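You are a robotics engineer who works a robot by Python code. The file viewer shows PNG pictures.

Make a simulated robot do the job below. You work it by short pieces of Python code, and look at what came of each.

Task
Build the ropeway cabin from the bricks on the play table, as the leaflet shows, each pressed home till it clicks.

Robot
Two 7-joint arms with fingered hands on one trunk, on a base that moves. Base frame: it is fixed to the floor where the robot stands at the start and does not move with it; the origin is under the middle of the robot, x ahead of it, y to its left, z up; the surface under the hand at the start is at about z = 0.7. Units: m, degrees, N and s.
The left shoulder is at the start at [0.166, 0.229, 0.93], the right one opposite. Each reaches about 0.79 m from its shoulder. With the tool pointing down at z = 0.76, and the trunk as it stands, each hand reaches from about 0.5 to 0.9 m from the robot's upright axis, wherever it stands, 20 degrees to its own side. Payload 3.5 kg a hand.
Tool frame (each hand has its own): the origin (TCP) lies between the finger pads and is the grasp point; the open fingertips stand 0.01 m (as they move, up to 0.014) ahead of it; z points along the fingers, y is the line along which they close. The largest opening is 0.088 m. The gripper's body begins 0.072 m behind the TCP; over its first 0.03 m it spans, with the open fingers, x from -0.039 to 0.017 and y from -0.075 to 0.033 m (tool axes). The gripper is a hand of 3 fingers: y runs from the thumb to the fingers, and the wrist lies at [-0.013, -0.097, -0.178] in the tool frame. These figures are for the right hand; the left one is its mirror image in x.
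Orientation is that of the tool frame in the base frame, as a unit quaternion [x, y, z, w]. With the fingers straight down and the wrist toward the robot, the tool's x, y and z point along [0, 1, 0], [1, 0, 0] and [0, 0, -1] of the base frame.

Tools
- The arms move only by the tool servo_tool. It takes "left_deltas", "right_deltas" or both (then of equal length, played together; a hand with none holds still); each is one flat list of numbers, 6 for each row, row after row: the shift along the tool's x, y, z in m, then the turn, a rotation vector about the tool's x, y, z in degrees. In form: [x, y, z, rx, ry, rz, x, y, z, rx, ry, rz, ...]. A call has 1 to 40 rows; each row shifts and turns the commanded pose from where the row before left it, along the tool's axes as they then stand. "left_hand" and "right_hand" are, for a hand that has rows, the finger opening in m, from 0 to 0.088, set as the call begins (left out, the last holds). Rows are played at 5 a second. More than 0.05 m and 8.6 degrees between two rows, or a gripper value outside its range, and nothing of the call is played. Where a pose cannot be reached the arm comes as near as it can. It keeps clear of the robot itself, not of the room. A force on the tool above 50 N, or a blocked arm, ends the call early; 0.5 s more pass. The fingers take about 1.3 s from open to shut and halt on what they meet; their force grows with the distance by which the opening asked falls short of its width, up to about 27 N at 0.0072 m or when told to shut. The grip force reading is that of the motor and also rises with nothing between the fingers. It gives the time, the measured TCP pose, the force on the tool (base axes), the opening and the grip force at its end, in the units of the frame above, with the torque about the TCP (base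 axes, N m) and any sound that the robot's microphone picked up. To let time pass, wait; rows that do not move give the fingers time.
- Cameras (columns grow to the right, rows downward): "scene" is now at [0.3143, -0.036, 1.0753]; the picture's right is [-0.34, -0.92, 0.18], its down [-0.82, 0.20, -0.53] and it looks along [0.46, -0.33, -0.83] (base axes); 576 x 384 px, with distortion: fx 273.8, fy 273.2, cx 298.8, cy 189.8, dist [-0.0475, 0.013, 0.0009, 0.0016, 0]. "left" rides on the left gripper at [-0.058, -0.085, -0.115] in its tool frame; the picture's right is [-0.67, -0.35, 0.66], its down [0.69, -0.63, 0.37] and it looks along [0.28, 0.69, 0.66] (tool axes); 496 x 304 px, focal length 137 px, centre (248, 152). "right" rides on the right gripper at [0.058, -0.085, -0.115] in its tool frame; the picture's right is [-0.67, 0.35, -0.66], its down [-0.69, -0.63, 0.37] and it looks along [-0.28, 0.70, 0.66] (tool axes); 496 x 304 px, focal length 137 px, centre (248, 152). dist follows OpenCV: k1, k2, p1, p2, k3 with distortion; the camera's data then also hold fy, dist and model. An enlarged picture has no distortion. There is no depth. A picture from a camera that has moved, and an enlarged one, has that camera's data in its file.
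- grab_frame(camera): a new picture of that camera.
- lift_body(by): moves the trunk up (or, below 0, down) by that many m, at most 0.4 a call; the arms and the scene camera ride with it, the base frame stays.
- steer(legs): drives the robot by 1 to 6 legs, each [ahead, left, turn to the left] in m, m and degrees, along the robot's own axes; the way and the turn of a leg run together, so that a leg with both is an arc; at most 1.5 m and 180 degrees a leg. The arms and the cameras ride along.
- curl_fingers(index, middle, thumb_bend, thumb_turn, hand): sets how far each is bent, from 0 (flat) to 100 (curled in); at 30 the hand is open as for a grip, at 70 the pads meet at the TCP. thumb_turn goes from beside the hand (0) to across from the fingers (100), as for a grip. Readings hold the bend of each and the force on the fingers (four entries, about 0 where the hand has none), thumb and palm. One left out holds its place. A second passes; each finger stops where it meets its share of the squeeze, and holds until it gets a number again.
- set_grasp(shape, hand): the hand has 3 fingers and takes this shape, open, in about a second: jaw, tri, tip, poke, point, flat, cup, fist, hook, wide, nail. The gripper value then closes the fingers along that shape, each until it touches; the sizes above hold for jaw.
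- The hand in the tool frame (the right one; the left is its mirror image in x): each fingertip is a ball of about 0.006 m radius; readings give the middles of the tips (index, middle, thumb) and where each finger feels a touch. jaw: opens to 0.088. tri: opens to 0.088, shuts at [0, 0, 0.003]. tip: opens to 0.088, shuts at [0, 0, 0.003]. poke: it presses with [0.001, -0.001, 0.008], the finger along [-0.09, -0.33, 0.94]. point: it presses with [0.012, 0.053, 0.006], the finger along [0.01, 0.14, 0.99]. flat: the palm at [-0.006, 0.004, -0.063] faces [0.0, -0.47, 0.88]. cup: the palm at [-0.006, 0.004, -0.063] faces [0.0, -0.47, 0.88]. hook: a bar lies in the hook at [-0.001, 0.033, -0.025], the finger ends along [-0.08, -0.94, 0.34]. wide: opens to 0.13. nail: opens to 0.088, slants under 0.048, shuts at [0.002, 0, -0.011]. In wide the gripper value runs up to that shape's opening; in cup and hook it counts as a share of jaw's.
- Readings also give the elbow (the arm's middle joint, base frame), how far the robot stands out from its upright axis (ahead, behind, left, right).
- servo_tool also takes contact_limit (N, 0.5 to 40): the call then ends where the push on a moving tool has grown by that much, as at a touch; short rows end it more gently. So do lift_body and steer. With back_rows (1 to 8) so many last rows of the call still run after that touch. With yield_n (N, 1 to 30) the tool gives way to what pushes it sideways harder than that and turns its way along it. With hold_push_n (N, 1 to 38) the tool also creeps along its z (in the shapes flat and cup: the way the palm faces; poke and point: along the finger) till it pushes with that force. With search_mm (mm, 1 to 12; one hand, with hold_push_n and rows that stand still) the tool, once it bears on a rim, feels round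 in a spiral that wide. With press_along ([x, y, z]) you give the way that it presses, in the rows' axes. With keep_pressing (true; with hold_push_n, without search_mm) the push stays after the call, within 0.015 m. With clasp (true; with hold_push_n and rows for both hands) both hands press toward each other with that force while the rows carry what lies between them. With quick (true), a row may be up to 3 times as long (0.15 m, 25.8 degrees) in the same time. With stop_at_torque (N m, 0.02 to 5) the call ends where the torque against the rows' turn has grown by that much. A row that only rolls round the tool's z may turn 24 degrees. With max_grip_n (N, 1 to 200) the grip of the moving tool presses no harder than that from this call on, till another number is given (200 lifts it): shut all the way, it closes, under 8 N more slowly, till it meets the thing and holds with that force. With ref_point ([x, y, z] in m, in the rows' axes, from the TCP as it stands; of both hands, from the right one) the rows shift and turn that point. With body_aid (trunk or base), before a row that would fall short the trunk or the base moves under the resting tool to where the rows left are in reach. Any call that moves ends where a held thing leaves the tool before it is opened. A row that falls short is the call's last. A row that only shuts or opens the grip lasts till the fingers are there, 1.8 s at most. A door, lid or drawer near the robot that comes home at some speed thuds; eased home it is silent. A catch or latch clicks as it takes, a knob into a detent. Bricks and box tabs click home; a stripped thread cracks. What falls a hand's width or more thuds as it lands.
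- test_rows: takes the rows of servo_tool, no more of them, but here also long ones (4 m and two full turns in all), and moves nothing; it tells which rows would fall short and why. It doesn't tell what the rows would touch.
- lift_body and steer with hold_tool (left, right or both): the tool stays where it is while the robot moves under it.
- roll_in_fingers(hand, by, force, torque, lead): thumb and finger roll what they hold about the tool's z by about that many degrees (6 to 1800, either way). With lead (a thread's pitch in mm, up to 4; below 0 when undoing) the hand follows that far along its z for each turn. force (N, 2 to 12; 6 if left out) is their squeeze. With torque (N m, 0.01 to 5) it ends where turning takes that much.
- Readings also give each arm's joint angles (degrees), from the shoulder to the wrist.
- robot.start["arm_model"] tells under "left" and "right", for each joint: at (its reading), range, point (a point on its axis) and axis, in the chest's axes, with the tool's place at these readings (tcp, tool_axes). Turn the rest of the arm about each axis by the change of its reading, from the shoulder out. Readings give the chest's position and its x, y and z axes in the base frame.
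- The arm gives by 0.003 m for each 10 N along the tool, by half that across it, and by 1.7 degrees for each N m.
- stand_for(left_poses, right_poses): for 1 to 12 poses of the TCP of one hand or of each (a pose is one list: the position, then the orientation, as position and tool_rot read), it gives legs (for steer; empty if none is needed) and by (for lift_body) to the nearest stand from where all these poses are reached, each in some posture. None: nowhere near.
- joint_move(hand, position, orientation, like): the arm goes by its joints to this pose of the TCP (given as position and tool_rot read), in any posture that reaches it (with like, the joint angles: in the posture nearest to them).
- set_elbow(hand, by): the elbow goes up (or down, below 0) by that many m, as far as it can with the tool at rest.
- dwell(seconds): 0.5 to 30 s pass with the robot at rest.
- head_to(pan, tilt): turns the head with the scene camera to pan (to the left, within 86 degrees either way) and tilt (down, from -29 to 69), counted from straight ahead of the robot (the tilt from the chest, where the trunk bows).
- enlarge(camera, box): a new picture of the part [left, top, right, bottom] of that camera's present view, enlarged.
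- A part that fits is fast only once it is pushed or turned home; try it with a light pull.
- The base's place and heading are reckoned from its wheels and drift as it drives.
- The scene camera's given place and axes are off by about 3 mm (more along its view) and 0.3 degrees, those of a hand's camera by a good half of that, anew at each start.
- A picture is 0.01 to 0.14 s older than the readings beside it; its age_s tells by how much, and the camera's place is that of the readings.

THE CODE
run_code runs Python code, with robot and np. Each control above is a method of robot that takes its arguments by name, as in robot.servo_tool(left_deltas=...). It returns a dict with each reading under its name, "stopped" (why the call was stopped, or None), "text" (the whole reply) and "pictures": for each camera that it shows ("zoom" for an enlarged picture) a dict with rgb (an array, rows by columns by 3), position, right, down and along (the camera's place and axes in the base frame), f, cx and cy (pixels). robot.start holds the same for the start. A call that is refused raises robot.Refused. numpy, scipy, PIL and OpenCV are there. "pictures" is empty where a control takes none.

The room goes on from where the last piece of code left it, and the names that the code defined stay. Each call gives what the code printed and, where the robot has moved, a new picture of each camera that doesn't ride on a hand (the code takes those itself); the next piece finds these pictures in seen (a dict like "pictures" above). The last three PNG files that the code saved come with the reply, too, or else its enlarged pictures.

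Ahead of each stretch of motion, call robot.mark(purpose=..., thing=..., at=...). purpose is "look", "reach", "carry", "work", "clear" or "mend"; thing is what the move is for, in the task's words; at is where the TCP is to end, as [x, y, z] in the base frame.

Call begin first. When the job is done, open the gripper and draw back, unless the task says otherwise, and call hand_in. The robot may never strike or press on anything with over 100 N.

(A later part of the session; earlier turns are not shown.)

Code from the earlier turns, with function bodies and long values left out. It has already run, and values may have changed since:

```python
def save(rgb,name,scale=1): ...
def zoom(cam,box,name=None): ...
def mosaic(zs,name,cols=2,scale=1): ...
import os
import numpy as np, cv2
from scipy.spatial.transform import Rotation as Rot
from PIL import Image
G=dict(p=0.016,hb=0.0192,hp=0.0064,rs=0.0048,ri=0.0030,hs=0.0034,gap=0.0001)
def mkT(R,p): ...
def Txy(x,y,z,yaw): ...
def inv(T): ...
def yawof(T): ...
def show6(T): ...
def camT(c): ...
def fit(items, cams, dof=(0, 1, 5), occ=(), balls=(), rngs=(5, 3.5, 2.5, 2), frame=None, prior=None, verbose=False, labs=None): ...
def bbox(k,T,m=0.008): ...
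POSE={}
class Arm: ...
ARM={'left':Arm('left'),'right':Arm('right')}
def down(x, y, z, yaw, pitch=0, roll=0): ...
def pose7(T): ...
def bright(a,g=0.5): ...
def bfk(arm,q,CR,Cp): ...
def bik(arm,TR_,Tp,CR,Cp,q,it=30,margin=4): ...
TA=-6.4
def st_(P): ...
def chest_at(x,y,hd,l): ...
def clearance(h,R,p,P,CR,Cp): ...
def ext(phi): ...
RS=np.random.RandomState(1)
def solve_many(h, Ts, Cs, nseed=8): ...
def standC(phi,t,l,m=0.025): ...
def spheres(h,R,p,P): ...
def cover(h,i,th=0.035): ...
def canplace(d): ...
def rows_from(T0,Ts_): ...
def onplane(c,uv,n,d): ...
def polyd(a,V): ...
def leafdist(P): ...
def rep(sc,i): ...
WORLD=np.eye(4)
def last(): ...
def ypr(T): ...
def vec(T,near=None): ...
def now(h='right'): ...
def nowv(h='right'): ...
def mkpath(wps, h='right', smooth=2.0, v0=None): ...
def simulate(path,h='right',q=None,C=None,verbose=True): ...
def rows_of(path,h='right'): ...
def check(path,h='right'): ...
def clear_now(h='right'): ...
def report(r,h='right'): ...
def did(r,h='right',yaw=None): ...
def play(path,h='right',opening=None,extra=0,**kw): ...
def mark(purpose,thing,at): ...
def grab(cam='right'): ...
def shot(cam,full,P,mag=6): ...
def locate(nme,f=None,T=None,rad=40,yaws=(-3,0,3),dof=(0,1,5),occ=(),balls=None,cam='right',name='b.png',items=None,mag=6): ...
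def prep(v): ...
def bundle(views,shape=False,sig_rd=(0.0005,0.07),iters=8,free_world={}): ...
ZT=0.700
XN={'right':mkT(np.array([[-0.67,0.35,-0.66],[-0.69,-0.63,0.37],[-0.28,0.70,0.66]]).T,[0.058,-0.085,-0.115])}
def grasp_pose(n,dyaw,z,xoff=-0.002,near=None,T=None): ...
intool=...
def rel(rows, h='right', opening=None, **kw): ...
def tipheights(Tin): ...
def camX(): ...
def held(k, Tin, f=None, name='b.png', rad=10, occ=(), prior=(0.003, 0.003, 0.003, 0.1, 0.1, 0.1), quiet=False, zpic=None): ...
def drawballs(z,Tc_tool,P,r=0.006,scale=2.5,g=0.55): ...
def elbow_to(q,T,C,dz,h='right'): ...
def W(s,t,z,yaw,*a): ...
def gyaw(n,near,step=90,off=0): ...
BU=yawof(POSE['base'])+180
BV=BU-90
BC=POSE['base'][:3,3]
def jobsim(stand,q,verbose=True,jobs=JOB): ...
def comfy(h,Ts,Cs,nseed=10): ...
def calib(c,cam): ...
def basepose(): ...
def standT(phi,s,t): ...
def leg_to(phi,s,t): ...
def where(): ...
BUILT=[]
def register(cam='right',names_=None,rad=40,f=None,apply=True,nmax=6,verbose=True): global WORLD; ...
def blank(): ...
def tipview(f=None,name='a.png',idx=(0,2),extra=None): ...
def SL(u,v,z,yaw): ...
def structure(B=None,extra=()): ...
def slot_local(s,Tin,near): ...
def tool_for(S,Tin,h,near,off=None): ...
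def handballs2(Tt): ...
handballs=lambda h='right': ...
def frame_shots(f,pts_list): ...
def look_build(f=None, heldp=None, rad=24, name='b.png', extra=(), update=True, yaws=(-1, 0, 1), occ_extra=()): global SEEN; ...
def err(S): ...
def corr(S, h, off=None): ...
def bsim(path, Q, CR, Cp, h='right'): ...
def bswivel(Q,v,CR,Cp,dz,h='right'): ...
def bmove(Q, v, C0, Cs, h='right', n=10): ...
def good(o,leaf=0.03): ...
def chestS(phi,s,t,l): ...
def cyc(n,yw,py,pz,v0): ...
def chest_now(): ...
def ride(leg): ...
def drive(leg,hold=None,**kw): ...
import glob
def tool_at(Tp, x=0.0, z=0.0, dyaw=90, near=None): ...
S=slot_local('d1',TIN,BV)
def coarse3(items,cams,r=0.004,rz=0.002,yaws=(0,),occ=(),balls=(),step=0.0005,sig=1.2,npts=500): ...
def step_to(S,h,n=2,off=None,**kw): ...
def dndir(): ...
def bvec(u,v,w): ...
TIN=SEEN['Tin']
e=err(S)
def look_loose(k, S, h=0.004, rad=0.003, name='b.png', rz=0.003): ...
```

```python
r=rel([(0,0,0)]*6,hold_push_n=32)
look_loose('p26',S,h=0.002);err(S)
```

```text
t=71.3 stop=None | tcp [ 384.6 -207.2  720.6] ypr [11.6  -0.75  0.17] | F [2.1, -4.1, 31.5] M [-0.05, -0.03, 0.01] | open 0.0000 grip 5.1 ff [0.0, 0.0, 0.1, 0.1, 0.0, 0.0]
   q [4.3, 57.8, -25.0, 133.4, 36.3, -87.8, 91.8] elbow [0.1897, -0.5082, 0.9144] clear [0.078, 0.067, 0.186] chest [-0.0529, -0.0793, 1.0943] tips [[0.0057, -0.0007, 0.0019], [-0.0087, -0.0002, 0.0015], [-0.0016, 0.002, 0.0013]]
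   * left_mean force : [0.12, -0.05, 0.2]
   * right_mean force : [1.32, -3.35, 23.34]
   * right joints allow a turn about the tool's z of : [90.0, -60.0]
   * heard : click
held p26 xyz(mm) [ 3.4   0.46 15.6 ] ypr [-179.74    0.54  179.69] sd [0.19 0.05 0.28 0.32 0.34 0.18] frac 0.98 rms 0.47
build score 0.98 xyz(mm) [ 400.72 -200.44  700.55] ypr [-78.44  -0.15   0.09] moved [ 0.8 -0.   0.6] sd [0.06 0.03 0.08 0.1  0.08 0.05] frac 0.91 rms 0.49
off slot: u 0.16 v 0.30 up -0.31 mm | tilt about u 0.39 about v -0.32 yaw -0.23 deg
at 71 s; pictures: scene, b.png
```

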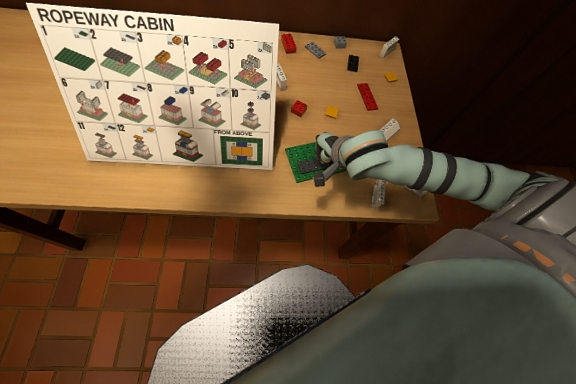

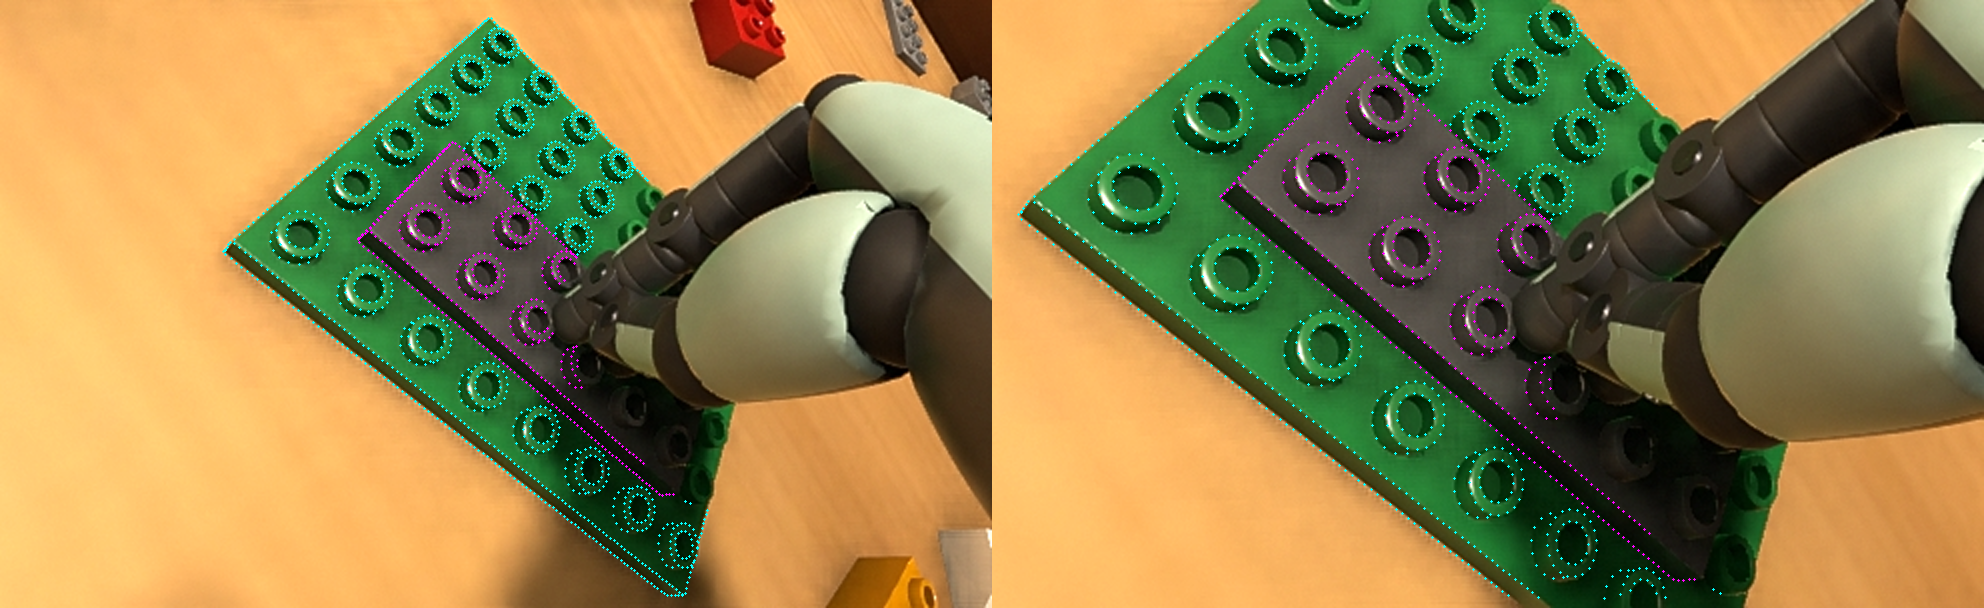

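```python
BUILT.append('d1')
mark('clear','dark grey 2x6 plate',nowv()+[0,0,0.02,0,0,0])
rel([bvec(0,0,6),bvec(0,0,12),bvec(0,0,12)])
fl=sorted(glob.glob('pics/*zoom*.png'));print(len(fl),fl[-3:])
idx=[p for p in fl if 266<=int(os.path.basename(p)[:3])<=290];print(idx)
ims=[]
for p in idx:
    a=np.array(Image.open(p).convert('RGB'))[:304,:496].copy();cv2.putText(a,os.path.basename(p)[:3],(5,25),0,0.8,(255,255,255),2);ims.append({'rgb':a})
mosaic(ims,'m1.png',cols=5,scale=0.7)
```

```text
t=72.4 stop=None | tcp [ 384.  -206.3  739.8] ypr [11.76 -0.11  0.23] | F [0.2, 0.4, 0.0] M [0.0, 0.02, -0.03] | open 0.0000 grip 9.5 ff [0.0, 0.1, 0.1, 0.1, 0.0, 0.1]
   q [4.6, 58.8, -22.6, 136.7, 41.1, -92.1, 93.0] elbow [0.1907, -0.5083, 0.9182] clear [0.077, 0.086, 0.18] chest [-0.0494, -0.0791, 1.0941] tips [[0.0053, 0.0004, 0.0026], [-0.0091, 0.0005, 0.0014], [-0.0019, 0.0013, 0.001]]
   * right joints allow a turn about the tool's z of : [80.0, -60.0]
244 ['pics/387_zoom.png', 'pics/388_zoom.png', 'pics/389_zoom.png']
['pics/266_zoom.png', 'pics/267_zoom.png', 'pics/272_zoom.png', 'pics/273_zoom.png', 'pics/277_zoom.png', 'pics/280_zoom.png', 'pics/283_zoom.png', 'pics/288_zoom.png', 'pics/289_zoom.png', 'pics/290_zoom.png']
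at 72 s; pictures: scene, m1.png
```

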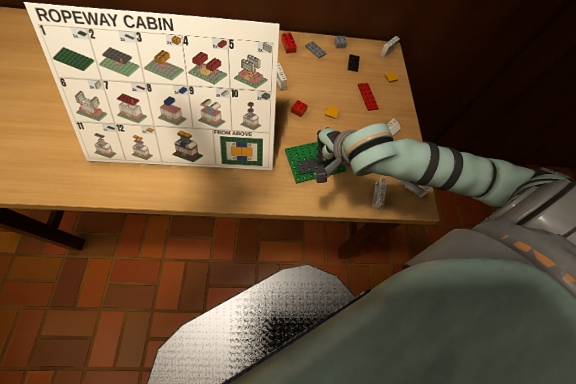

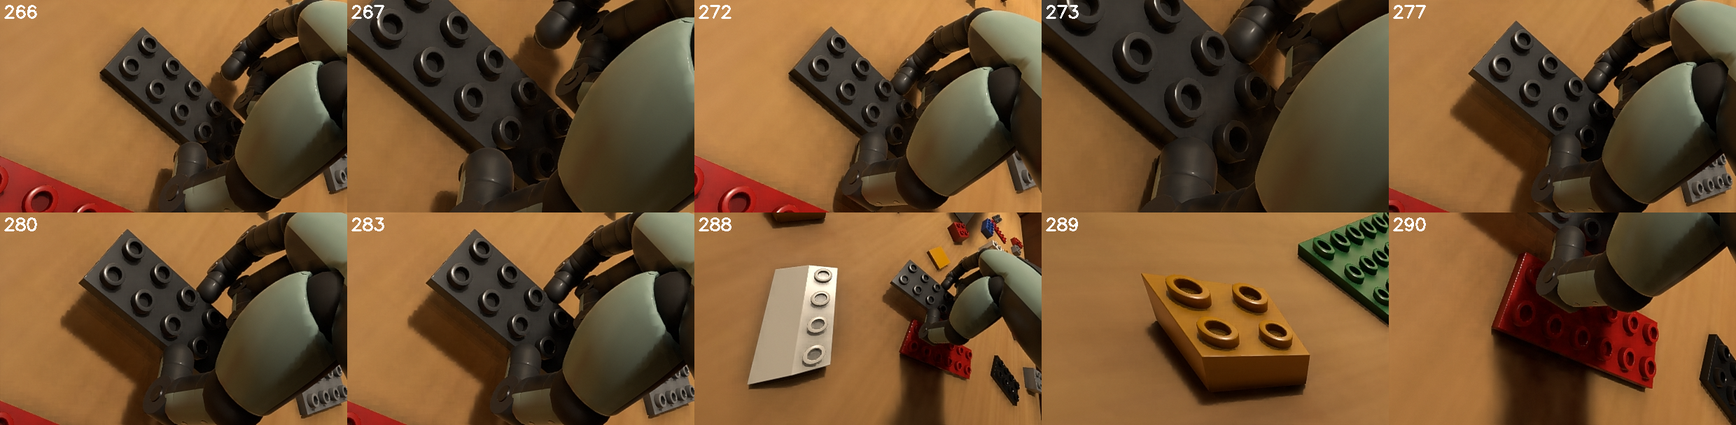

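```python
im=Image.open('pics/291_zoom.png');print(im.info)
```

```text
{}
at 72 s; pictures: none, as the robot has not moved
```

```python
print(sorted(p for p in os.listdir('pics') if p[:3] in('283','287','288','291')))
fullp=np.array(Image.open(glob.glob('pics/287_*.png')[0]).convert('RGB'));z288=np.array(Image.open('pics/288_zoom.png').convert('RGB'));z291=np.array(Image.open('pics/291_zoom.png').convert('RGB'))
save(bright(z291,0.6),'a.png',2)
def findbox(zp,full,ws):
    best=(-1,)
    for w in ws:
        h=int(np.ceil(w*304/496));t=cv2.resize(zp,(w,h),interpolation=cv2.INTER_AREA)
        m=cv2.matchTemplate(full,t,cv2.TM_CCOEFF_NORMED);_,v,_,loc=cv2.minMaxLoc(m)
        if v>best[0]:best=(v,w,h,loc)
    return best
for zp,ws in ((z291,range(80,120)),(z288,range(200,420))):
    v,w,h,(x0,y0)=findbox(zp,fullp,ws);print(v,w,h,x0,y0)
    zz=zoom('right',[x0,y0,x0+w,y0+h]);c={k:zz[k] for k in('f','cx','cy')};c['rgb']=zp;c['T']=camX()
    T=mkT(Rot.from_euler('ZYX',[179.58,2.93,-176.24],degrees=True).as_matrix(),[0.00099,-0.00145,-0.00213])
    b=[(np.array([0.002,0.0185,-0.0093]),0.008),(np.array([0.001,-0.021,-0.011]),0.008),(np.array([0,-0.024,-0.067]),0.018),(np.array([0,-0.018,-0.078]),0.018),(np.array([0,-0.029,-0.057]),0.016)]
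    M,info=fit([('p26',T)],[c],dof=range(6),balls=b,prior=(.003,.003,.003,.1,.1,.1),rngs=(6,5,4,3,2.5,2));print(show6(M@T),info)
```

```text
['283_zoom.json', '283_zoom.png', '287_right.json', '287_right.png', '288_zoom.json', '288_zoom.png', '291_zoom.json', '291_zoom.png']
0.9693511128425598 83 51 203 111
xyz(mm) [ 0.73 -2.05 -2.81] ypr [ 178.54    4.8  -177.04] {'n': 193, 'frac': 0.99, 'rms': 0.57, 'x': array([-0.06, -0.53, -0.68,  0.76, -1.88, -0.99]), 'sd': array([0.06, 0.32, 0.46, 0.37, 0.3 , 0.19])}
0.9880409836769104 349 214 0 90
xyz(mm) [ 0.75 -1.21 -1.51] ypr [ 178.03    3.92 -177.13] {'n': 465, 'frac': 0.85, 'rms': 0.66, 'x': array([-0.14,  0.33,  0.62,  0.87, -1.01, -1.49]), 'sd': array([0.14, 0.43, 0.57, 0.73, 0.71, 0.48])}
at 76 s; pictures: a.png
```

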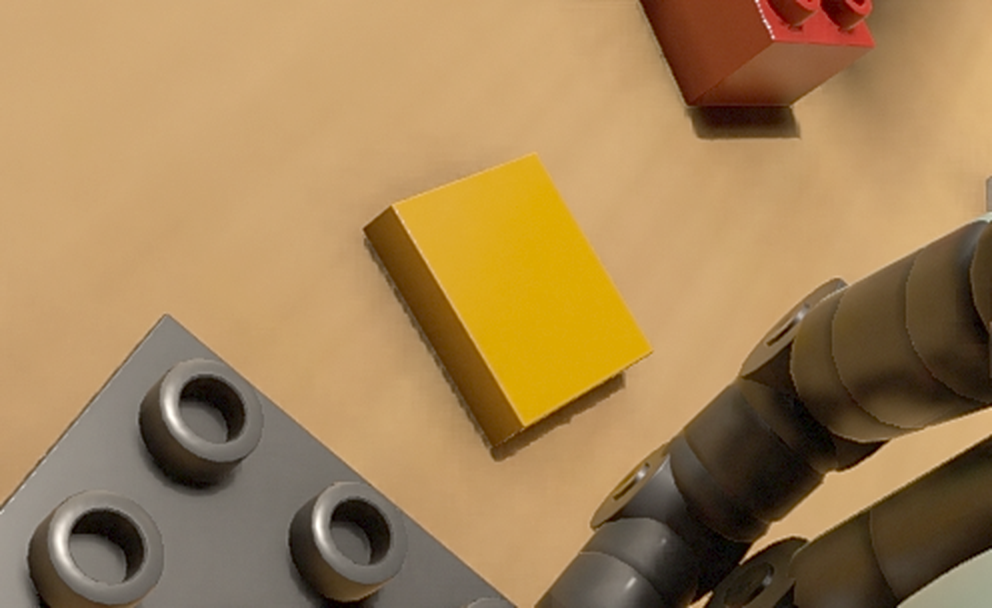

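```python
def track(wps,Q,Cs,v0,smooth=2.0):
    p=mkpath(wps,v0=v0,smooth=smooth);return bsim(p,Q,Cs[:,:3,:3],Cs[:,:3,3]),p
def summ(o,i=0): return 'err %.3f leaf %.3f self %.3f wall %.3f mar %.0f j4 %.0f jump %.0f q %s elbow z %.2f'%(o['err'][i],o['leaf'][i],o['self'][i],o['tab'][i],o['mar'][i],o['j4'][i],o['jump'][i],o['Q'][i].round(0),o['P'][i,3,2])
def ride_clear(q,C,leg,n=12):
    out=[]
    for f in np.linspace(0,1,n):
        M=ride(np.array(leg)*f);Ci=M@C;R,p,P,A=bfk(ARM['right'],q[None],Ci[None,:3,:3],Ci[None,:3,3]);a,b,c=clearance('right',R,p,P,Ci[None,:3,:3],Ci[None,:3,3])
        B=M@basepose();out.append((a[0],b[0],-st_(B[:3,3])[0]-ext(yawof(B)-TA)))
    return np.array(out).min(0).round(3)
def far_eval(stand,n,yaw,zc=1.03,vias=(),sc=None,dzs=(0,0.06),verbose=True,zg=0.71,cyaw=None):
    C,q=chest_now();leg=leg_to(*stand);M=ride(leg);P=POSE[n][:3,3];s,t,_=st_(P)
    cy=yaw if cyaw is None else cyaw
    top=np.array(W(sc or s,t,zc,cy,0,0));carry=vec(inv(M)@down(*top),cy-leg[2])
    o1,p1=track(list(vias)+[carry],q[None],C[None],nowv())
    if verbose:print(stand,'leg',np.round(leg,3),'\n  up  ',summ(o1),'ride',ride_clear(o1['Q'][0],C,leg))
    Cs=np.repeat((M@C)[None],len(dzs),0);Q=bswivel(np.repeat(o1['Q'],len(dzs),0),top,Cs[:,:3,:3],Cs[:,:3,3],np.array(dzs))
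    o2,p2=track([W(max(s,sc or s),t,0.80,yaw),(P[0],P[1],zg,yaw)],Q,Cs,top)
    if verbose:
        for i,d in enumerate(dzs):print('  down',d,summ(o2,i))
    return dict(leg=leg,p1=p1,carry=carry,top=top,o2=o2,Cs=Cs)
print(where(),nowv())
for st in [(75,-0.236,0.5),(75,-0.236,0.6),(85,-0.222,0.45),(85,-0.222,0.55),(90,-0.213,0.5)]:
    far_eval(st,'dark26B',160.5,vias=[(0.39,-0.27,0.80,30)])
```

```text
[30.051 -0.353  0.347] [ 0.38404792 -0.20626888  0.7398     11.7581144  -0.1051903   0.23364022]
(75, -0.236, 0.5) leg [1.9800e-01 1.0000e-03 4.4949e+01] 
  up   err 0.108 leaf 0.083 self 0.185 wall 0.093 mar 1 j4 5 jump 69 q [   6.   95.   24.   72.  163. -123.  -50.] elbow z 1.12 ride [0.085 0.115 0.03 ]
  down 0 err 0.115 leaf -0.037 self 0.238 wall 0.056 mar 1 j4 48 jump 75 q [  10.   62.    8.   62.  138. -122.  -75.] elbow z 0.94
  down 0.06 err 0.115 leaf -0.037 self 0.238 wall 0.056 mar 1 j4 48 jump 75 q [  10.   62.    8.   62.  138. -122.  -75.] elbow z 0.94
(75, -0.236, 0.6) leg [ 0.279  0.063 44.949] 
  up   err 0.239 leaf 0.083 self 0.185 wall 0.093 mar 1 j4 5 jump 41 q [ -65.   84.   90.   86.  163. -135.  -58.] elbow z 1.16 ride [0.125 0.151 0.025]
  down 0 err 0.180 leaf -0.041 self 0.243 wall 0.056 mar 1 j4 47 jump 57 q [ -14.   74.    4.   70.  149. -104.  -94.] elbow z 1.01
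  down 0.06 err 0.180 leaf -0.041 self 0.243 wall 0.056 mar 1 j4 47 jump 57 q [ -14.   74.    4.   70.  149. -104.  -94.] elbow z 1.01
(85, -0.222, 0.45) leg [ 0.164 -0.057 54.949] 
  up   err 0.058 leaf 0.083 self 0.185 wall 0.092 mar 1 j4 5 jump 52 q [ -25.   85.   61.   89.  163. -137.  -33.] elbow z 1.09 ride [0.065 0.159 0.03 ]
  down 0 err 0.080 leaf -0.044 self 0.211 wall 0.056 mar 1 j4 50 jump 40 q [   7.   47.   40.   64.  133. -150.  -55.] elbow z 0.89
  down 0.06 err 0.080 leaf -0.044 self 0.211 wall 0.056 mar 1 j4 50 jump 40 q [   7.   47.   40.   64.  133. -150.  -55.] elbow z 0.89
(85, -0.222, 0.55) leg [ 2.5200e-01 -1.0000e-03  5.4949e+01] 
  up   err 0.207 leaf 0.083 self 0.185 wall 0.092 mar 1 j4 5 jump 33 q [ -65.   71.   82.   99.  163. -120.  -56.] elbow z 1.14 ride [0.076 0.165 0.024]
  down 0 err 0.193 leaf -0.032 self 0.237 wall 0.056 mar 1 j4 46 jump 50 q [ -24.   63.   24.   72.  143. -111.  -87.] elbow z 0.98
  down 0.06 err 0.193 leaf -0.032 self 0.237 wall 0.056 mar 1 j4 46 jump 50 q [ -24.   63.   24.   72.  143. -111.  -87.] elbow z 0.98
(90, -0.213, 0.5) leg [ 2.1200e-01 -4.7000e-02  5.9949e+01] 
  up   err 0.204 leaf 0.082 self 0.184 wall 0.092 mar 1 j4 5 jump 46 q [-65.  73.  92.  88. 163. -93. -85.] elbow z 1.15 ride [0.109 0.142 0.025]
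  down 0 err 0.204 leaf -0.037 self 0.219 wall 0.056 mar 1 j4 57 jump 40 q [ -17.   51.   39.   72.  137. -131.  -70.] elbow z 0.93
  down 0.06 err 0.204 leaf -0.037 self 0.219 wall 0.056 mar 1 j4 57 jump 40 q [ -17.   51.   39.   72.  137. -131.  -70.] elbow z 0.93
at 76 s; pictures: none, as the robot has not moved
```

```python
def all_sols(v,C,n=300,h='right',margin=3):
    arm=ARM[h];T=down(*v);q=arm.rng[:,0]+(arm.rng[:,1]-arm.rng[:,0])*(0.1+0.8*RS.rand(n,7));CR=np.repeat(C[None,:3,:3],n,0);Cp=np.repeat(C[None,:3,3],n,0)
    q,e=bik(arm,np.repeat(T[None,:3,:3],n,0),np.repeat(T[None,:3,3],n,0),CR,Cp,q,it=40,margin=margin);R,p,P,A=bfk(arm,q,CR,Cp);a,b,c=clearance(h,R,p,P,CR,Cp)
    m=(e<1e-3)&(c>0.01);return q[m],a[m],P[m]
P=POSE['dark26B'][:3,3]
for st in [(60,-0.255,0.5,0.15),(75,-0.236,0.42,0.15),(75,-0.236,0.5,0.15),(85,-0.222,0.42,0.15),(85,-0.222,0.5,0.15),(85,-0.222,0.6,0.15)]:
    for yw in (160,140,120,90):
        q,a,PP_=all_sols((P[0],P[1],0.71,yw),chestS(*st));s=''
        for fam,m in (('J6-',q[:,5]<0),('J6+',q[:,5]>0)):
            if m.any():
                i=np.where(m)[0][a[m].argmax()];s+=' | %s %.3f %s'%(fam,a[i],q[i].round(0).astype(int).tolist())
        print(st,yw,s)
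```

```text
(60, -0.255, 0.5, 0.15) 160  | J6- 0.027 [81, 59, -136, 38, -149, -95, -118] | J6+ 0.028 [83, 57, -144, 38, -19, 95, 2]
(60, -0.255, 0.5, 0.15) 140  | J6- 0.057 [86, 64, -143, 51, -142, -78, -117] | J6+ 0.057 [86, 64, -144, 51, -5, 78, 19]
(60, -0.255, 0.5, 0.15) 120  | J6- 0.067 [88, 72, -141, 64, -144, -59, -114] | J6+ 0.067 [87, 72, -138, 64, 2, 58, 37]
(60, -0.255, 0.5, 0.15) 90  | J6- 0.058 [80, 84, -121, 81, -161, -26, -101] | J6+ 0.058 [70, 86, -106, 81, -11, 25, 79]
(75, -0.236, 0.42, 0.15) 160  | J6- 0.049 [79, 70, -143, 46, -141, -89, -123] | J6+ 0.050 [80, 70, -144, 47, -12, 89, 4]
(75, -0.236, 0.42, 0.15) 140  | J6- 0.059 [82, 76, -144, 58, -139, -73, -120] | J6+ 0.059 [78, 79, -134, 58, -7, 72, 24]
(75, -0.236, 0.42, 0.15) 120  | J6- 0.068 [67, 89, -112, 70, -161, -52, -106] | J6+ 0.068 [81, 85, -135, 69, 8, 54, 36]
(75, -0.236, 0.42, 0.15) 90  | J6- 0.058 [57, 96, -100, 86, -161, -20, -102] | J6+ 0.058 [32, 96, -68, 86, -19, 20, 91]
(75, -0.236, 0.5, 0.15) 160  | J6- 0.055 [71, 86, -125, 61, -161, -80, -126] | J6+ 0.055 [72, 86, -127, 61, -26, 81, 7]
(75, -0.236, 0.5, 0.15) 140  | J6- 0.059 [63, 92, -114, 69, -161, -68, -119] | J6+ 0.059 [58, 93, -107, 69, -21, 68, 26]
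(75, -0.236, 0.5, 0.15) 120  | J6- 0.068 [78, 94, -137, 77, -143, -54, -124] | J6+ 0.067 [77, 94, -137, 77, 8, 54, 27]
(75, -0.236, 0.5, 0.15) 90  | J6- 0.058 [-21, 91, -13, 90, 158, -25, -73] | J6+ 0.058 [81, 101, -139, 91, 40, 31, 30]
(85, -0.222, 0.42, 0.15) 160  | J6- 0.055 [56, 90, -109, 59, -161, -81, -122] | J6+ 0.055 [53, 90, -104, 59, -30, 81, 13]
(85, -0.222, 0.42, 0.15) 140  | J6- 0.059 [42, 96, -93, 67, -161, -67, -115] | J6+ 0.059 [51, 95, -104, 67, -13, 67, 26]
(85, -0.222, 0.42, 0.15) 120  | J6- 0.068 [18, 99, -67, 77, -161, -49, -110] | J6+ 0.068 [24, 100, -74, 77, -4, 49, 43]
(85, -0.222, 0.42, 0.15) 90  | J6- 0.058 [-24, 99, -21, 90, -161, -19, -104] | J6+ 0.058 [35, 105, -91, 92, 42, 26, 36]
(85, -0.222, 0.5, 0.15) 160  | J6- 0.055 [53, 97, -116, 69, -157, -77, -134] | J6+ 0.055 [71, 94, -141, 68, -10, 78, -5]
(85, -0.222, 0.5, 0.15) 140  | J6- 0.059 [1, 100, -56, 74, -161, -66, -122] | J6+ 0.059 [-14, 97, -35, 73, -25, 66, 28]
(85, -0.222, 0.5, 0.15) 120  | J6- 0.067 [160, 121, 144, 74, -158, -54, -120] | J6+ 0.068 [167, 119, 135, 74, -2, 54, 29]
(85, -0.222, 0.5, 0.15) 90  | J6- 0.058 [-51, 80, 12, 93, 160, -25, -79] | J6+ 0.058 [-30, 108, -37, 94, 52, 37, 19]
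(85, -0.222, 0.6, 0.15) 160  | J6- 0.055 [35, 103, -110, 74, -151, -76, -149] | J6+ 0.055 [42, 102, -118, 74, -12, 77, -13]
(85, -0.222, 0.6, 0.15) 140  | J6- 0.060 [-44, 96, -17, 75, -161, -69, -130] | J6+ 0.059 [-7, 104, -68, 77, -1, 71, -1]
(85, -0.222, 0.6, 0.15) 120  | J6- 0.067 [-2, 106, -79, 83, -123, -65, -144] | J6+ 0.068 [-10, 106, -70, 83, 20, 65, 1]
(85, -0.222, 0.6, 0.15) 90  | J6- 0.058 [-7, 109, -79, 95, -96, -58, -148] | J6+ 0.058 [167, 113, 107, 86, 51, 57, 2]
at 76 s; pictures: none, as the robot has not moved
```

```python
def jsweep(q0,q1,C,n=30):
    Q=q0+(q1-q0)*np.linspace(0,1,n)[:,None];CR=np.repeat(C[None,:3,:3],n,0);Cp=np.repeat(C[None,:3,3],n,0)
    R,p,P,A=bfk(ARM['right'],Q,CR,Cp);a,b,c=clearance('right',R,p,P,CR,Cp)
    return 'sweep leaf %.3f table %.3f self %.3f zmin %.3f maxtilt %.0f dq %s'%(a.min(),b.min(),c.min(),p[:,2].min(),np.degrees(np.arccos(-R[:,2,2])).max(),(q1-q0).round(0)),p
def back_plan(stand,n,yaw,tops,fam=1,zg=0.71,show=3,pre=None):
    C,qn=chest_now();leg=leg_to(*stand);M=ride(leg);CF=M@C;P=POSE[n][:3,3];s,t,_=st_(P);g=(P[0],P[1],zg,yaw,0,0)
    q,a,PP_=all_sols(g,CF,n=500,margin=8);m=(q[:,5]*fam>0)&(a>0.03)&(q[:,0]>-30)&(q[:,0]<130);q=q[m];res=[]
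    if not len(q): print('no solution');return
    Cs=np.repeat(CF[None],len(q),0)
    for top in tops:
        top=np.array(W(*top,0,0));wps=[(P[0],P[1],0.77,yaw)]+(pre or [])+[top];o,p=track(wps,q,Cs,g)
        sc=np.where(good(o,0.0),np.minimum(o['leaf'],0.06)+o['mar']*0.0005,-1+o['leaf']-o['err']);i=sc.argmax()
        print(np.round(st_(top[:3]),2),top[3],'grasp q',q[i].round(0),summ(o,i),'\n     ride',ride_clear(o['Q'][i],C,leg),jsweep(qn,o['Q'][i],C)[0])
        res.append(dict(top=top,q=o['Q'][i],qg=q[i],leg=leg,M=M,wps=wps))
    return res
for st in [(75,-0.238,0.5),(70,-0.245,0.52)]:
    print(st);res=back_plan(st,'dark26B',160.5,[(0.40,0.66,1.01,160),(0.40,0.66,1.01,120),(0.40,0.62,1.01,90),(0.36,0.62,1.02,100)])
```

```text
(75, -0.238, 0.5)
[0.4  0.66 1.01] 160.0 grasp q [  61.   89. -108.   63.  -37.   81.   13.] err 0.000 leaf 0.057 self 0.251 wall 0.067 mar 29 j4 51 jump 10 q [ 88. 118. -88.  74. -82. 130.  19.] elbow z 1.19 
     ride [0.098 0.097 0.031] sweep leaf 0.000 table 0.086 self 0.180 zmin 0.740 maxtilt 38 dq [  83.   59.  -66.  -63. -123.  222.  -74.]
[0.4  0.66 1.01] 120.0 grasp q [  64.   88. -112.   63.  -34.   81.   12.] err 0.000 leaf 0.057 self 0.239 wall 0.067 mar 16 j4 51 jump 10 q [ 87. 131. -90.  87. -59.  93.  69.] elbow z 1.21 
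     ride [0.11  0.13  0.031] sweep leaf 0.024 table 0.086 self 0.180 zmin 0.740 maxtilt 30 dq [  82.   72.  -67.  -49. -100.  185.  -24.]
[0.4  0.62 1.01] 90.0 grasp q [  73.   86. -128.   63.  -25.   80.    7.] err 0.000 leaf 0.057 self 0.216 wall 0.066 mar 2 j4 43 jump 11 q [ 93. 145. -94. 101. -62.  74. 103.] elbow z 1.20 
     ride [0.123 0.174 0.031] sweep leaf 0.022 table 0.086 self 0.180 zmin 0.740 maxtilt 31 dq [  88.   87.  -71.  -36. -103.  166.   10.]
[0.36 0.62 1.02] 100.0 grasp q [  61.   89. -108.   63.  -37.   81.   13.] err 0.016 leaf 0.057 self 0.209 wall 0.067 mar 1 j4 38 jump 32 q [112. 146. -98. 106. -79.  87. 105.] elbow z 1.15 
     ride [0.089 0.195 0.031] sweep leaf -0.022 table 0.086 self 0.180 zmin 0.740 maxtilt 38 dq [ 107.   87.  -75.  -31. -120.  180.   12.]
(70, -0.245, 0.52)
[0.4  0.66 1.01] 160.0 grasp q [  62.   85. -102.   60.  -44.   84.   15.] err 0.000 leaf 0.057 self 0.252 wall 0.067 mar 32 j4 48 jump 10 q [ 92. 112. -89.  72. -86. 132.  18.] elbow z 1.19 
     ride [0.093 0.099 0.032] sweep leaf -0.011 table 0.086 self 0.180 zmin 0.740 maxtilt 40 dq [  87.   53.  -67.  -65. -127.  224.  -75.]
[0.4  0.66 1.01] 120.0 grasp q [  65.   85. -109.   60.  -41.   83.   13.] err 0.000 leaf 0.057 self 0.246 wall 0.067 mar 22 j4 48 jump 10 q [ 92. 125. -91.  86. -63.  95.  69.] elbow z 1.20 
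     ride [0.106 0.13  0.032] sweep leaf 0.010 table 0.086 self 0.180 zmin 0.740 maxtilt 33 dq [  87.   66.  -68.  -51. -104.  187.  -24.]
[0.4  0.62 1.01] 90.0 grasp q [  68.   84. -114.   60.  -38.   83.   12.] err 0.000 leaf 0.057 self 0.224 wall 0.066 mar 7 j4 44 jump 9 q [ 85. 140. -89. 100. -56.  71. 100.] elbow z 1.21 
     ride [0.116 0.174 0.032] sweep leaf 0.027 table 0.086 self 0.180 zmin 0.740 maxtilt 30 dq [ 81.  81. -67. -37. -97. 163.   7.]
[0.36 0.62 1.02] 100.0 grasp q [  62.   85. -102.   60.  -44.   84.   15.] err 0.000 leaf 0.057 self 0.214 wall 0.068 mar 4 j4 39 jump 10 q [ 76. 143. -82. 105. -48.  73.  90.] elbow z 1.24 
     ride [0.08  0.198 0.032] sweep leaf 0.026 table 0.086 self 0.180 zmin 0.740 maxtilt 27 dq [ 71.  84. -60. -31. -89. 165.  -3.]
at 76 s; pictures: none, as the robot has not moved
```

```python
FST=(75,-0.238,0.5)
res=back_plan(FST,'dark26B',160.5,[(0.40,0.66,1.015,130)]);R_=res[0]
C,qn=chest_now();carryT=inv(R_['M'])@down(*R_['top']);print('carry',vec(carryT,85).round(3))
for via in [(0.40,-0.33,0.86,35),(0.42,-0.38,0.90,45),(0.42,-0.42,0.95,50)]:
    p=mkpath([nowv()+[0,-0.01,0.03,2,0,0],via]);s=simulate(p);txt,pp=jsweep(s['Q'][-1],R_['q'],C);print(via,txt);print(pp[::6].round(2).tolist())
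```

```text
[0.4  0.66 1.01] 130.0 grasp q [  64.   88. -112.   63.  -34.   81.   11.] err 0.000 leaf 0.057 self 0.244 wall 0.067 mar 20 j4 51 jump 8 q [ 90. 127. -90.  83. -65. 104.  57.] elbow z 1.20 
     ride [0.108 0.118 0.031] sweep leaf 0.016 table 0.086 self 0.180 zmin 0.740 maxtilt 32 dq [  85.   69.  -68.  -54. -106.  196.  -36.]
carry [ 0.439 -0.492  1.015 85.051  0.     0.   ]
sim: rows 6 ikerr 0.0002 leaf 0.081@0 table/wall 0.096 self 0.182 jointmargin 3(j4) q_end [-50.  83.  43. 133.  82. -47.  33.] elbow [ 0.124 -0.585  1.112]
(0.4, -0.33, 0.86, 35) sweep leaf 0.054 table 0.206 self 0.235 zmin 0.860 maxtilt 42 dq [ 140.   45. -134.  -50. -147.  151.   24.]
[[0.4, -0.33, 0.86], [0.5, -0.25, 0.9], [0.54, -0.2, 0.96], [0.54, -0.23, 0.99], [0.51, -0.37, 1.01]]
sim: rows 8 ikerr 0.0000 leaf 0.080@0 table/wall 0.095 self 0.181 jointmargin 3(j4) q_end [-54.  80.  55. 121. 115. -54.  -2.] elbow [ 0.107 -0.587  1.117]
(0.42, -0.38, 0.9, 45) sweep leaf 0.125 table 0.244 self 0.244 zmin 0.898 maxtilt 54 dq [ 144.   48. -146.  -38. -180.  157.   60.]
[[0.42, -0.38, 0.9], [0.55, -0.31, 0.92], [0.6, -0.24, 1.0], [0.58, -0.24, 1.04], [0.52, -0.36, 1.04]]
sim: rows 9 ikerr 0.0002 leaf 0.080@0 table/wall 0.096 self 0.181 jointmargin 3(j4) q_end [-54.  77.  65. 114. 132. -70. -12.] elbow [ 0.094 -0.589  1.113]
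(0.42, -0.42, 0.95, 50) sweep leaf 0.172 table 0.246 self 0.244 zmin 0.936 maxtilt 60 dq [ 143.   51. -155.  -31. -197.  174.   69.]
[[0.42, -0.42, 0.95], [0.57, -0.36, 0.95], [0.64, -0.28, 1.04], [0.61, -0.24, 1.08], [0.54, -0.35, 1.05]]
at 76 s; pictures: none, as the robot has not moved
```

```python
for via in [(0.47,-0.36,0.79,30),(0.47,-0.38,0.80,45),(0.50,-0.38,0.80,20),(0.48,-0.42,0.82,40)]:
    p=mkpath([nowv()+[0.02,-0.035,0.025,4,0,0],via]);s=simulate(p);txt,pp=jsweep(s['Q'][-1],R_['q'],C);print(via,txt);print(pp[::6].round(2).tolist())
```

```text
sim: rows 7 ikerr 0.0002 leaf 0.083@0 table/wall 0.091 self 0.187 jointmargin 7(j4) q_end [-36. 100.  12. 114.  69. -22.  39.] elbow [ 0.205 -0.555  1.138]
(0.47, -0.36, 0.79, 30) sweep leaf 0.135 table 0.136 self 0.244 zmin 0.790 maxtilt 33 dq [ 125.   27. -102.  -31. -133.  126.   18.]
[[0.47, -0.36, 0.79], [0.55, -0.31, 0.87], [0.57, -0.28, 0.94], [0.54, -0.32, 0.99], [0.5, -0.41, 1.01]]
sim: rows 7 ikerr 0.0001 leaf 0.084@0 table/wall 0.092 self 0.188 jointmargin 7(j4) q_end [-47. 101.  23. 106. 126. -21. -30.] elbow [ 0.201 -0.554  1.149]
(0.47, -0.38, 0.8, 45) sweep leaf 0.183 table 0.146 self 0.244 zmin 0.800 maxtilt 52 dq [ 137.   26. -113.  -23. -191.  125.   87.]
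[[0.47, -0.38, 0.8], [0.59, -0.36, 0.88], [0.62, -0.31, 0.99], [0.58, -0.31, 1.05], [0.51, -0.39, 1.04]]
sim: rows 7 ikerr 0.0002 leaf 0.084@0 table/wall 0.092 self 0.188 jointmargin 7(j4) q_end [-26.  96.   9. 110.  71. -32.  46.] elbow [ 0.201 -0.56   1.117]
(0.5, -0.38, 0.8, 20) sweep leaf 0.151 table 0.146 self 0.244 zmin 0.800 maxtilt 36 dq [ 116.   31.  -99.  -27. -136.  136.   11.]
[[0.5, -0.38, 0.8], [0.58, -0.32, 0.88], [0.6, -0.29, 0.96], [0.56, -0.32, 1.0], [0.51, -0.41, 1.02]]
sim: rows 8 ikerr 0.0001 leaf 0.084@0 table/wall 0.091 self 0.188 jointmargin 6(j1) q_end [-51.  95.  32. 102. 126. -30. -26.] elbow [ 0.175 -0.567  1.139]
(0.48, -0.42, 0.82, 40) sweep leaf 0.191 table 0.166 self 0.244 zmin 0.820 maxtilt 54 dq [ 141.   32. -122.  -19. -190.  133.   83.]
[[0.48, -0.42, 0.82], [0.6, -0.39, 0.88], [0.64, -0.32, 0.99], [0.59, -0.31, 1.05], [0.52, -0.39, 1.04]]
at 76 s; pictures: none, as the robot has not moved
```

```python
import inspect
fs_=grab('scene');save(fs_['rgb'],'a.png',2)
f=grab();save(f['rgb'],'b.png',2)
```

```text
at 79 s; pictures: a.png, b.png
```

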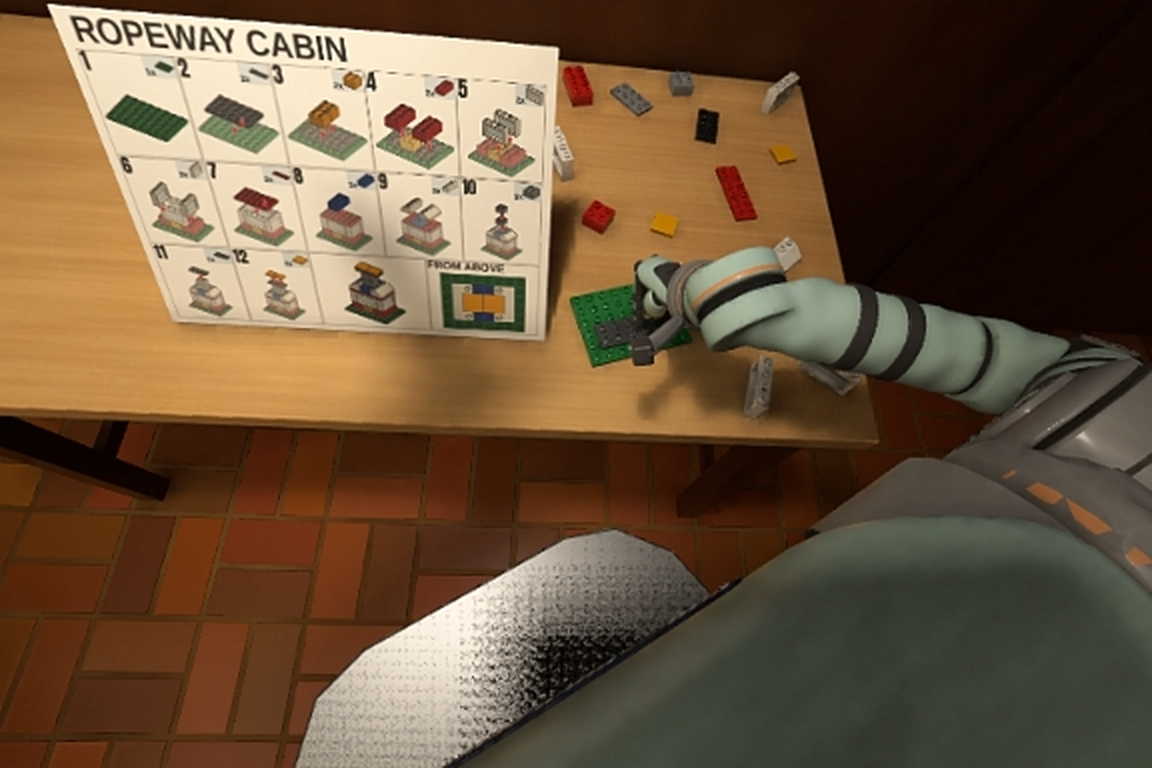

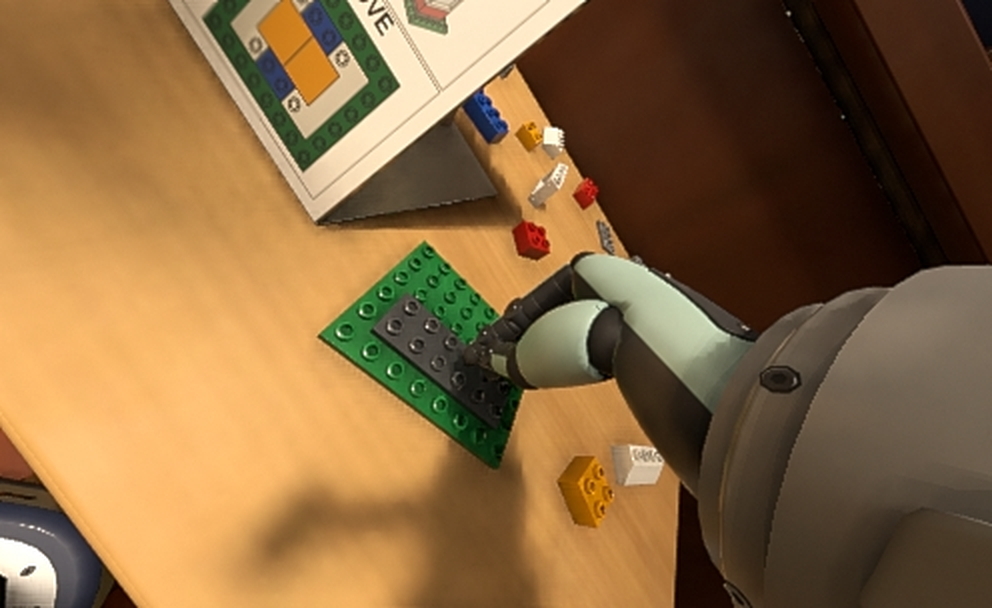

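```python
print(G, ZT, BU,BV,BC, R_['q'], vec(carryT), FST)
print(last().keys())
```

```text
{'p': 0.016, 'hb': 0.0192, 'hp': 0.0064, 'rs': 0.0047, 'ri': 0.003, 'hs': 0.004, 'gap': 0.0001, 'lip': 0.0055} 0.7 102.72362584411877 12.723625844118772 [ 0.40088903 -0.20183408  0.7       ] [ 89.5263963  127.48894385 -90.3273515   83.035852   -64.56628455
 103.70044312  57.2566284 ] [ 0.43928318 -0.4916257   1.015      85.05127753  0.          0.        ] (75, -0.238, 0.5)
dict_keys(['stopped', 'text', 'time_s', 'left_position', 'left_tool_rot', 'left_ft_force', 'left_moment', 'left_opening', 'left_gripper_force', 'left_shape', 'left_bend', 'left_finger forces', 'left_fingertips', 'left_joint angles', 'left_elbow', 'right_position', 'right_tool_rot', 'right_ft_force', 'right_moment', 'right_opening', 'right_gripper_force', 'right_shape', 'right_bend', 'right_finger forces', 'right_fingertips', 'right_joint angles', 'right_elbow', "right joints allow a turn about the tool's z of", 'trunk travel left (down, up)', 'robot x, y, heading', 'stands out', 'chest position', 'chest axes', 'head pan, tilt'])
at 79 s; pictures: none, as the robot has not moved
```

```python
P=POSE['dark26B'][:3,3]
p=mkpath([nowv()+[0.02,-0.035,0.025,4,0,0],(0.50,-0.38,0.80,20)])
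s=check(p)
C,q=chest_now()
print(jsweep(s['Q'][-1],R_['q'],C)[0])
if s['ok']:
    mark('reach','second dark 2x6 plate',(P[0],P[1],0.71))
    r=play(p,opening=0.044)
    p7=pose7(WORLD@carryT)
    r=did(robot.joint_move(hand='right',position=p7[:3],orientation=p7[3:],like=[float(x) for x in R_['q']]),'right',85)
    C,q=chest_now();leg=leg_to(75,-0.238,0.5);print(leg,ride_clear(q,C,leg))
```

```text
sim: rows 7 ikerr 0.0002 leaf 0.084@0 table/wall 0.092 self 0.188 jointmargin 7(j4) q_end [-26.  96.   9. 110.  71. -32.  46.] elbow [ 0.201 -0.56   1.117]
test: every row is in reach
sweep leaf 0.151 table 0.146 self 0.244 zmin 0.800 maxtilt 36 dq [ 116.   31.  -99.  -27. -136.  136.   11.]
t=83.4 stop=None | tcp [ 497.6 -379.9  798.7] ypr [19.69  0.07  0.09] | F [-0.1, 0.6, -0.1] M [0.02, -0.01, -0.02] | open 0.0432 grip 0.1 ff [0.0, 0.1, 0.0, 0.0, 0.0, 0.0]
   q [-25.9, 94.7, 9.0, 110.9, 69.8, -33.2, 47.1] elbow [0.1958, -0.5612, 1.1167] clear [0.236, 0.145, 0.265] chest [-0.0497, -0.0799, 1.0958] tips [[0.0055, 0.0273, 0.0029], [-0.0096, 0.0288, 0.0028], [0.001, -0.0293, 0.0024]]
   * right joints allow a turn about the tool's z of : [90.0, 0.0]
t=86.6 stop=None | tcp [ 438.2 -491.8 1015.7] ypr [84.99  0.    0.  ] | F [0.1, 0.5, 0.8] M [0.03, 0.0, -0.01] | open 0.0435 grip 0.0 ff [0.0, 0.1, 0.1, 0.1, 0.0, 0.0]
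   q [84.4, 128.0, -87.5, 83.9, -61.6, 101.7, 56.7] elbow [0.1541, -0.5468, 1.2093] clear [0.342, 0.362, 0.242] chest [-0.0499, -0.0799, 1.0955] tips [[0.0055, 0.0273, 0.0029], [-0.0096, 0.0288, 0.0028], [0.001, -0.0293, 0.0024]]
[0.1968481689132409, 0.0022636046306025, 44.94872246944831] [0.108 0.12  0.031]
at 87 s; pictures: scene
```

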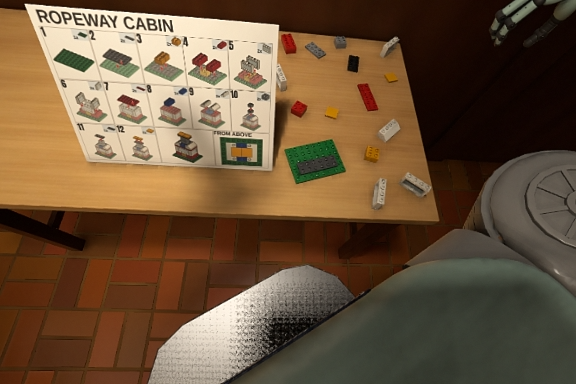

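```python
r=drive(leg)
f=grab();save(f['rgb'],'a.png',2)
register(f=f)
print(st_(now()[:3,3]))
```

```text
t=89.5 stop=None | tcp [ 699.6  132.6 1015. ] ypr [130.03   0.     0.  ] | F [-0.4, -0.2, 0.8] M [0.01, 0.02, 0.0] | open 0.0435 grip 0.0 ff [0.0, 0.1, 0.0, 0.1, 0.1, 0.0]
   q [84.3, 127.8, -87.4, 83.6, -61.7, 102.1, 56.5] elbow [0.5405, -0.1111, 1.2124] clear [0.118, 0.118, 0.242] chest [0.0641, 0.0788, 1.0965] tips [[0.0055, 0.0273, 0.0029], [-0.0096, 0.0288, 0.0028], [0.001, -0.0293, 0.0024]]
   stand [74.851 -0.232  0.501]
reg [('yelB', 0.99, 0.98, [1.4, -3.5], -0.2), ('blue', 0.96, 0.97, [1.9, -3.2], -0.22), ('red26B', 1.01, 0.96, [2.3, -3.8], -0.32), ('greyB', 1.01, 0.98, [1.4, -4.6], -0.29), ('dark26B', 0.9, 0.87, [2.6, -4.1], -0.26), ('red24B', 0.93, 0.93, [1.6, -4.9], -0.22)]
shift mm [ 1.9 -4. ] yaw -0.28 resid 0.7
[0.39799165 0.66190763 1.015     ]
at 90 s; pictures: scene, a.png
```

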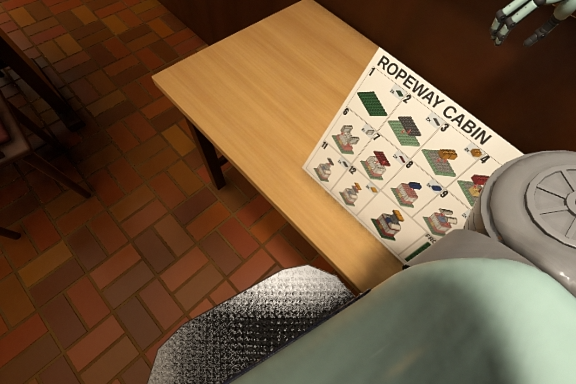

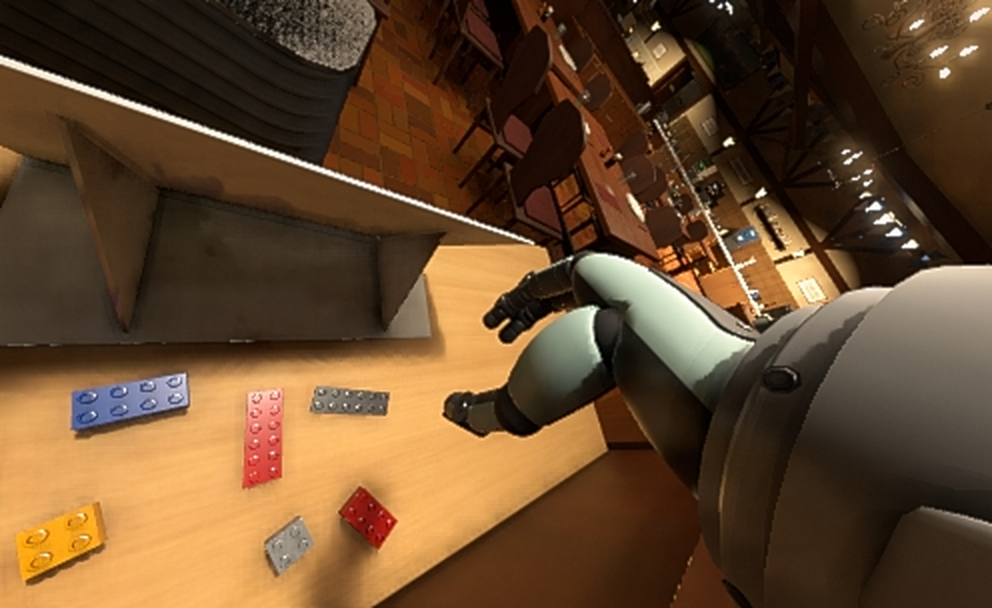

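```python
g=tool_at(POSE['dark26B'],x=0.0,z=0.0,dyaw=90,near=160);print(g)
p=mkpath([(g[0],g[1],0.78,g[3]),(g[0],g[1],0.738,g[3],0,0,0.03)])
s=check(p)
print(s['leaf'].round(3))
if s['ok'] and s['leaf'].min()>0.035:
    r=play(p)
    f=grab();save(f['rgb'],'a.png',2)
    T,z=locate('dark26B',f,rad=25)
    Tin=intool(T,z);tipheights(Tin);print(show6(Tin))
```

```text
[  0.68971787   0.16143368   0.7        159.90258359   0.
   0.        ]
sim: rows 9 ikerr 0.0002 leaf 0.062@8 table/wall 0.084 self 0.243 jointmargin 20(j2) q_end [  68.   93. -114.   67.  -37.   81.   14.] elbow [0.605 0.033 1.113]
test: every row is in reach
[0.111 0.096 0.084 0.089 0.094 0.08  0.07  0.064 0.062]
t=91.8 stop=None | tcp [687.  160.1 737.5] ypr [ 1.6007e+02 -1.3000e-01  1.9000e-01] | F [0.8, 0.3, -0.3] M [0.03, 0.02, 0.0] | open 0.0435 grip 0.0 ff [0.0, 0.0, 0.0, 0.0, 0.1, 0.1]
   q [65.4, 93.1, -110.1, 67.7, -38.1, 81.0, 15.0] elbow [0.6015, 0.0229, 1.1171] clear [0.059, 0.084, 0.256] chest [0.0634, 0.0766, 1.0983] tips [[0.0055, 0.0273, 0.0029], [-0.0096, 0.0288, 0.0028], [0.001, -0.0293, 0.0024]]
   * right joints allow a turn about the tool's z of : [80.0, -190.0]
dark26B score 0.90 xyz(mm) [688.67 161.39 700.  ] ypr [69.95  0.    0.  ] shift [-1. -0.  0.] frac 0.94 rms 0.6 
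   6dof xyz(mm) [688.87 161.22 700.17] ypr [70.12  0.28 -1.  ] sd [0.14 0.13 0.3  0.35 0.33 0.18] 0.55
tips in part frame (mm) [[-8.3, 28.1, 37.0], [6.8, 29.7, 37.0], [-3.6, -28.5, 37.4]]
xyz(mm) [-2.74 -0.89 39.82] ypr [-1.7985e+02  9.0000e-02  1.7992e+02]
at 92 s; pictures: scene, a.png, b.png
```

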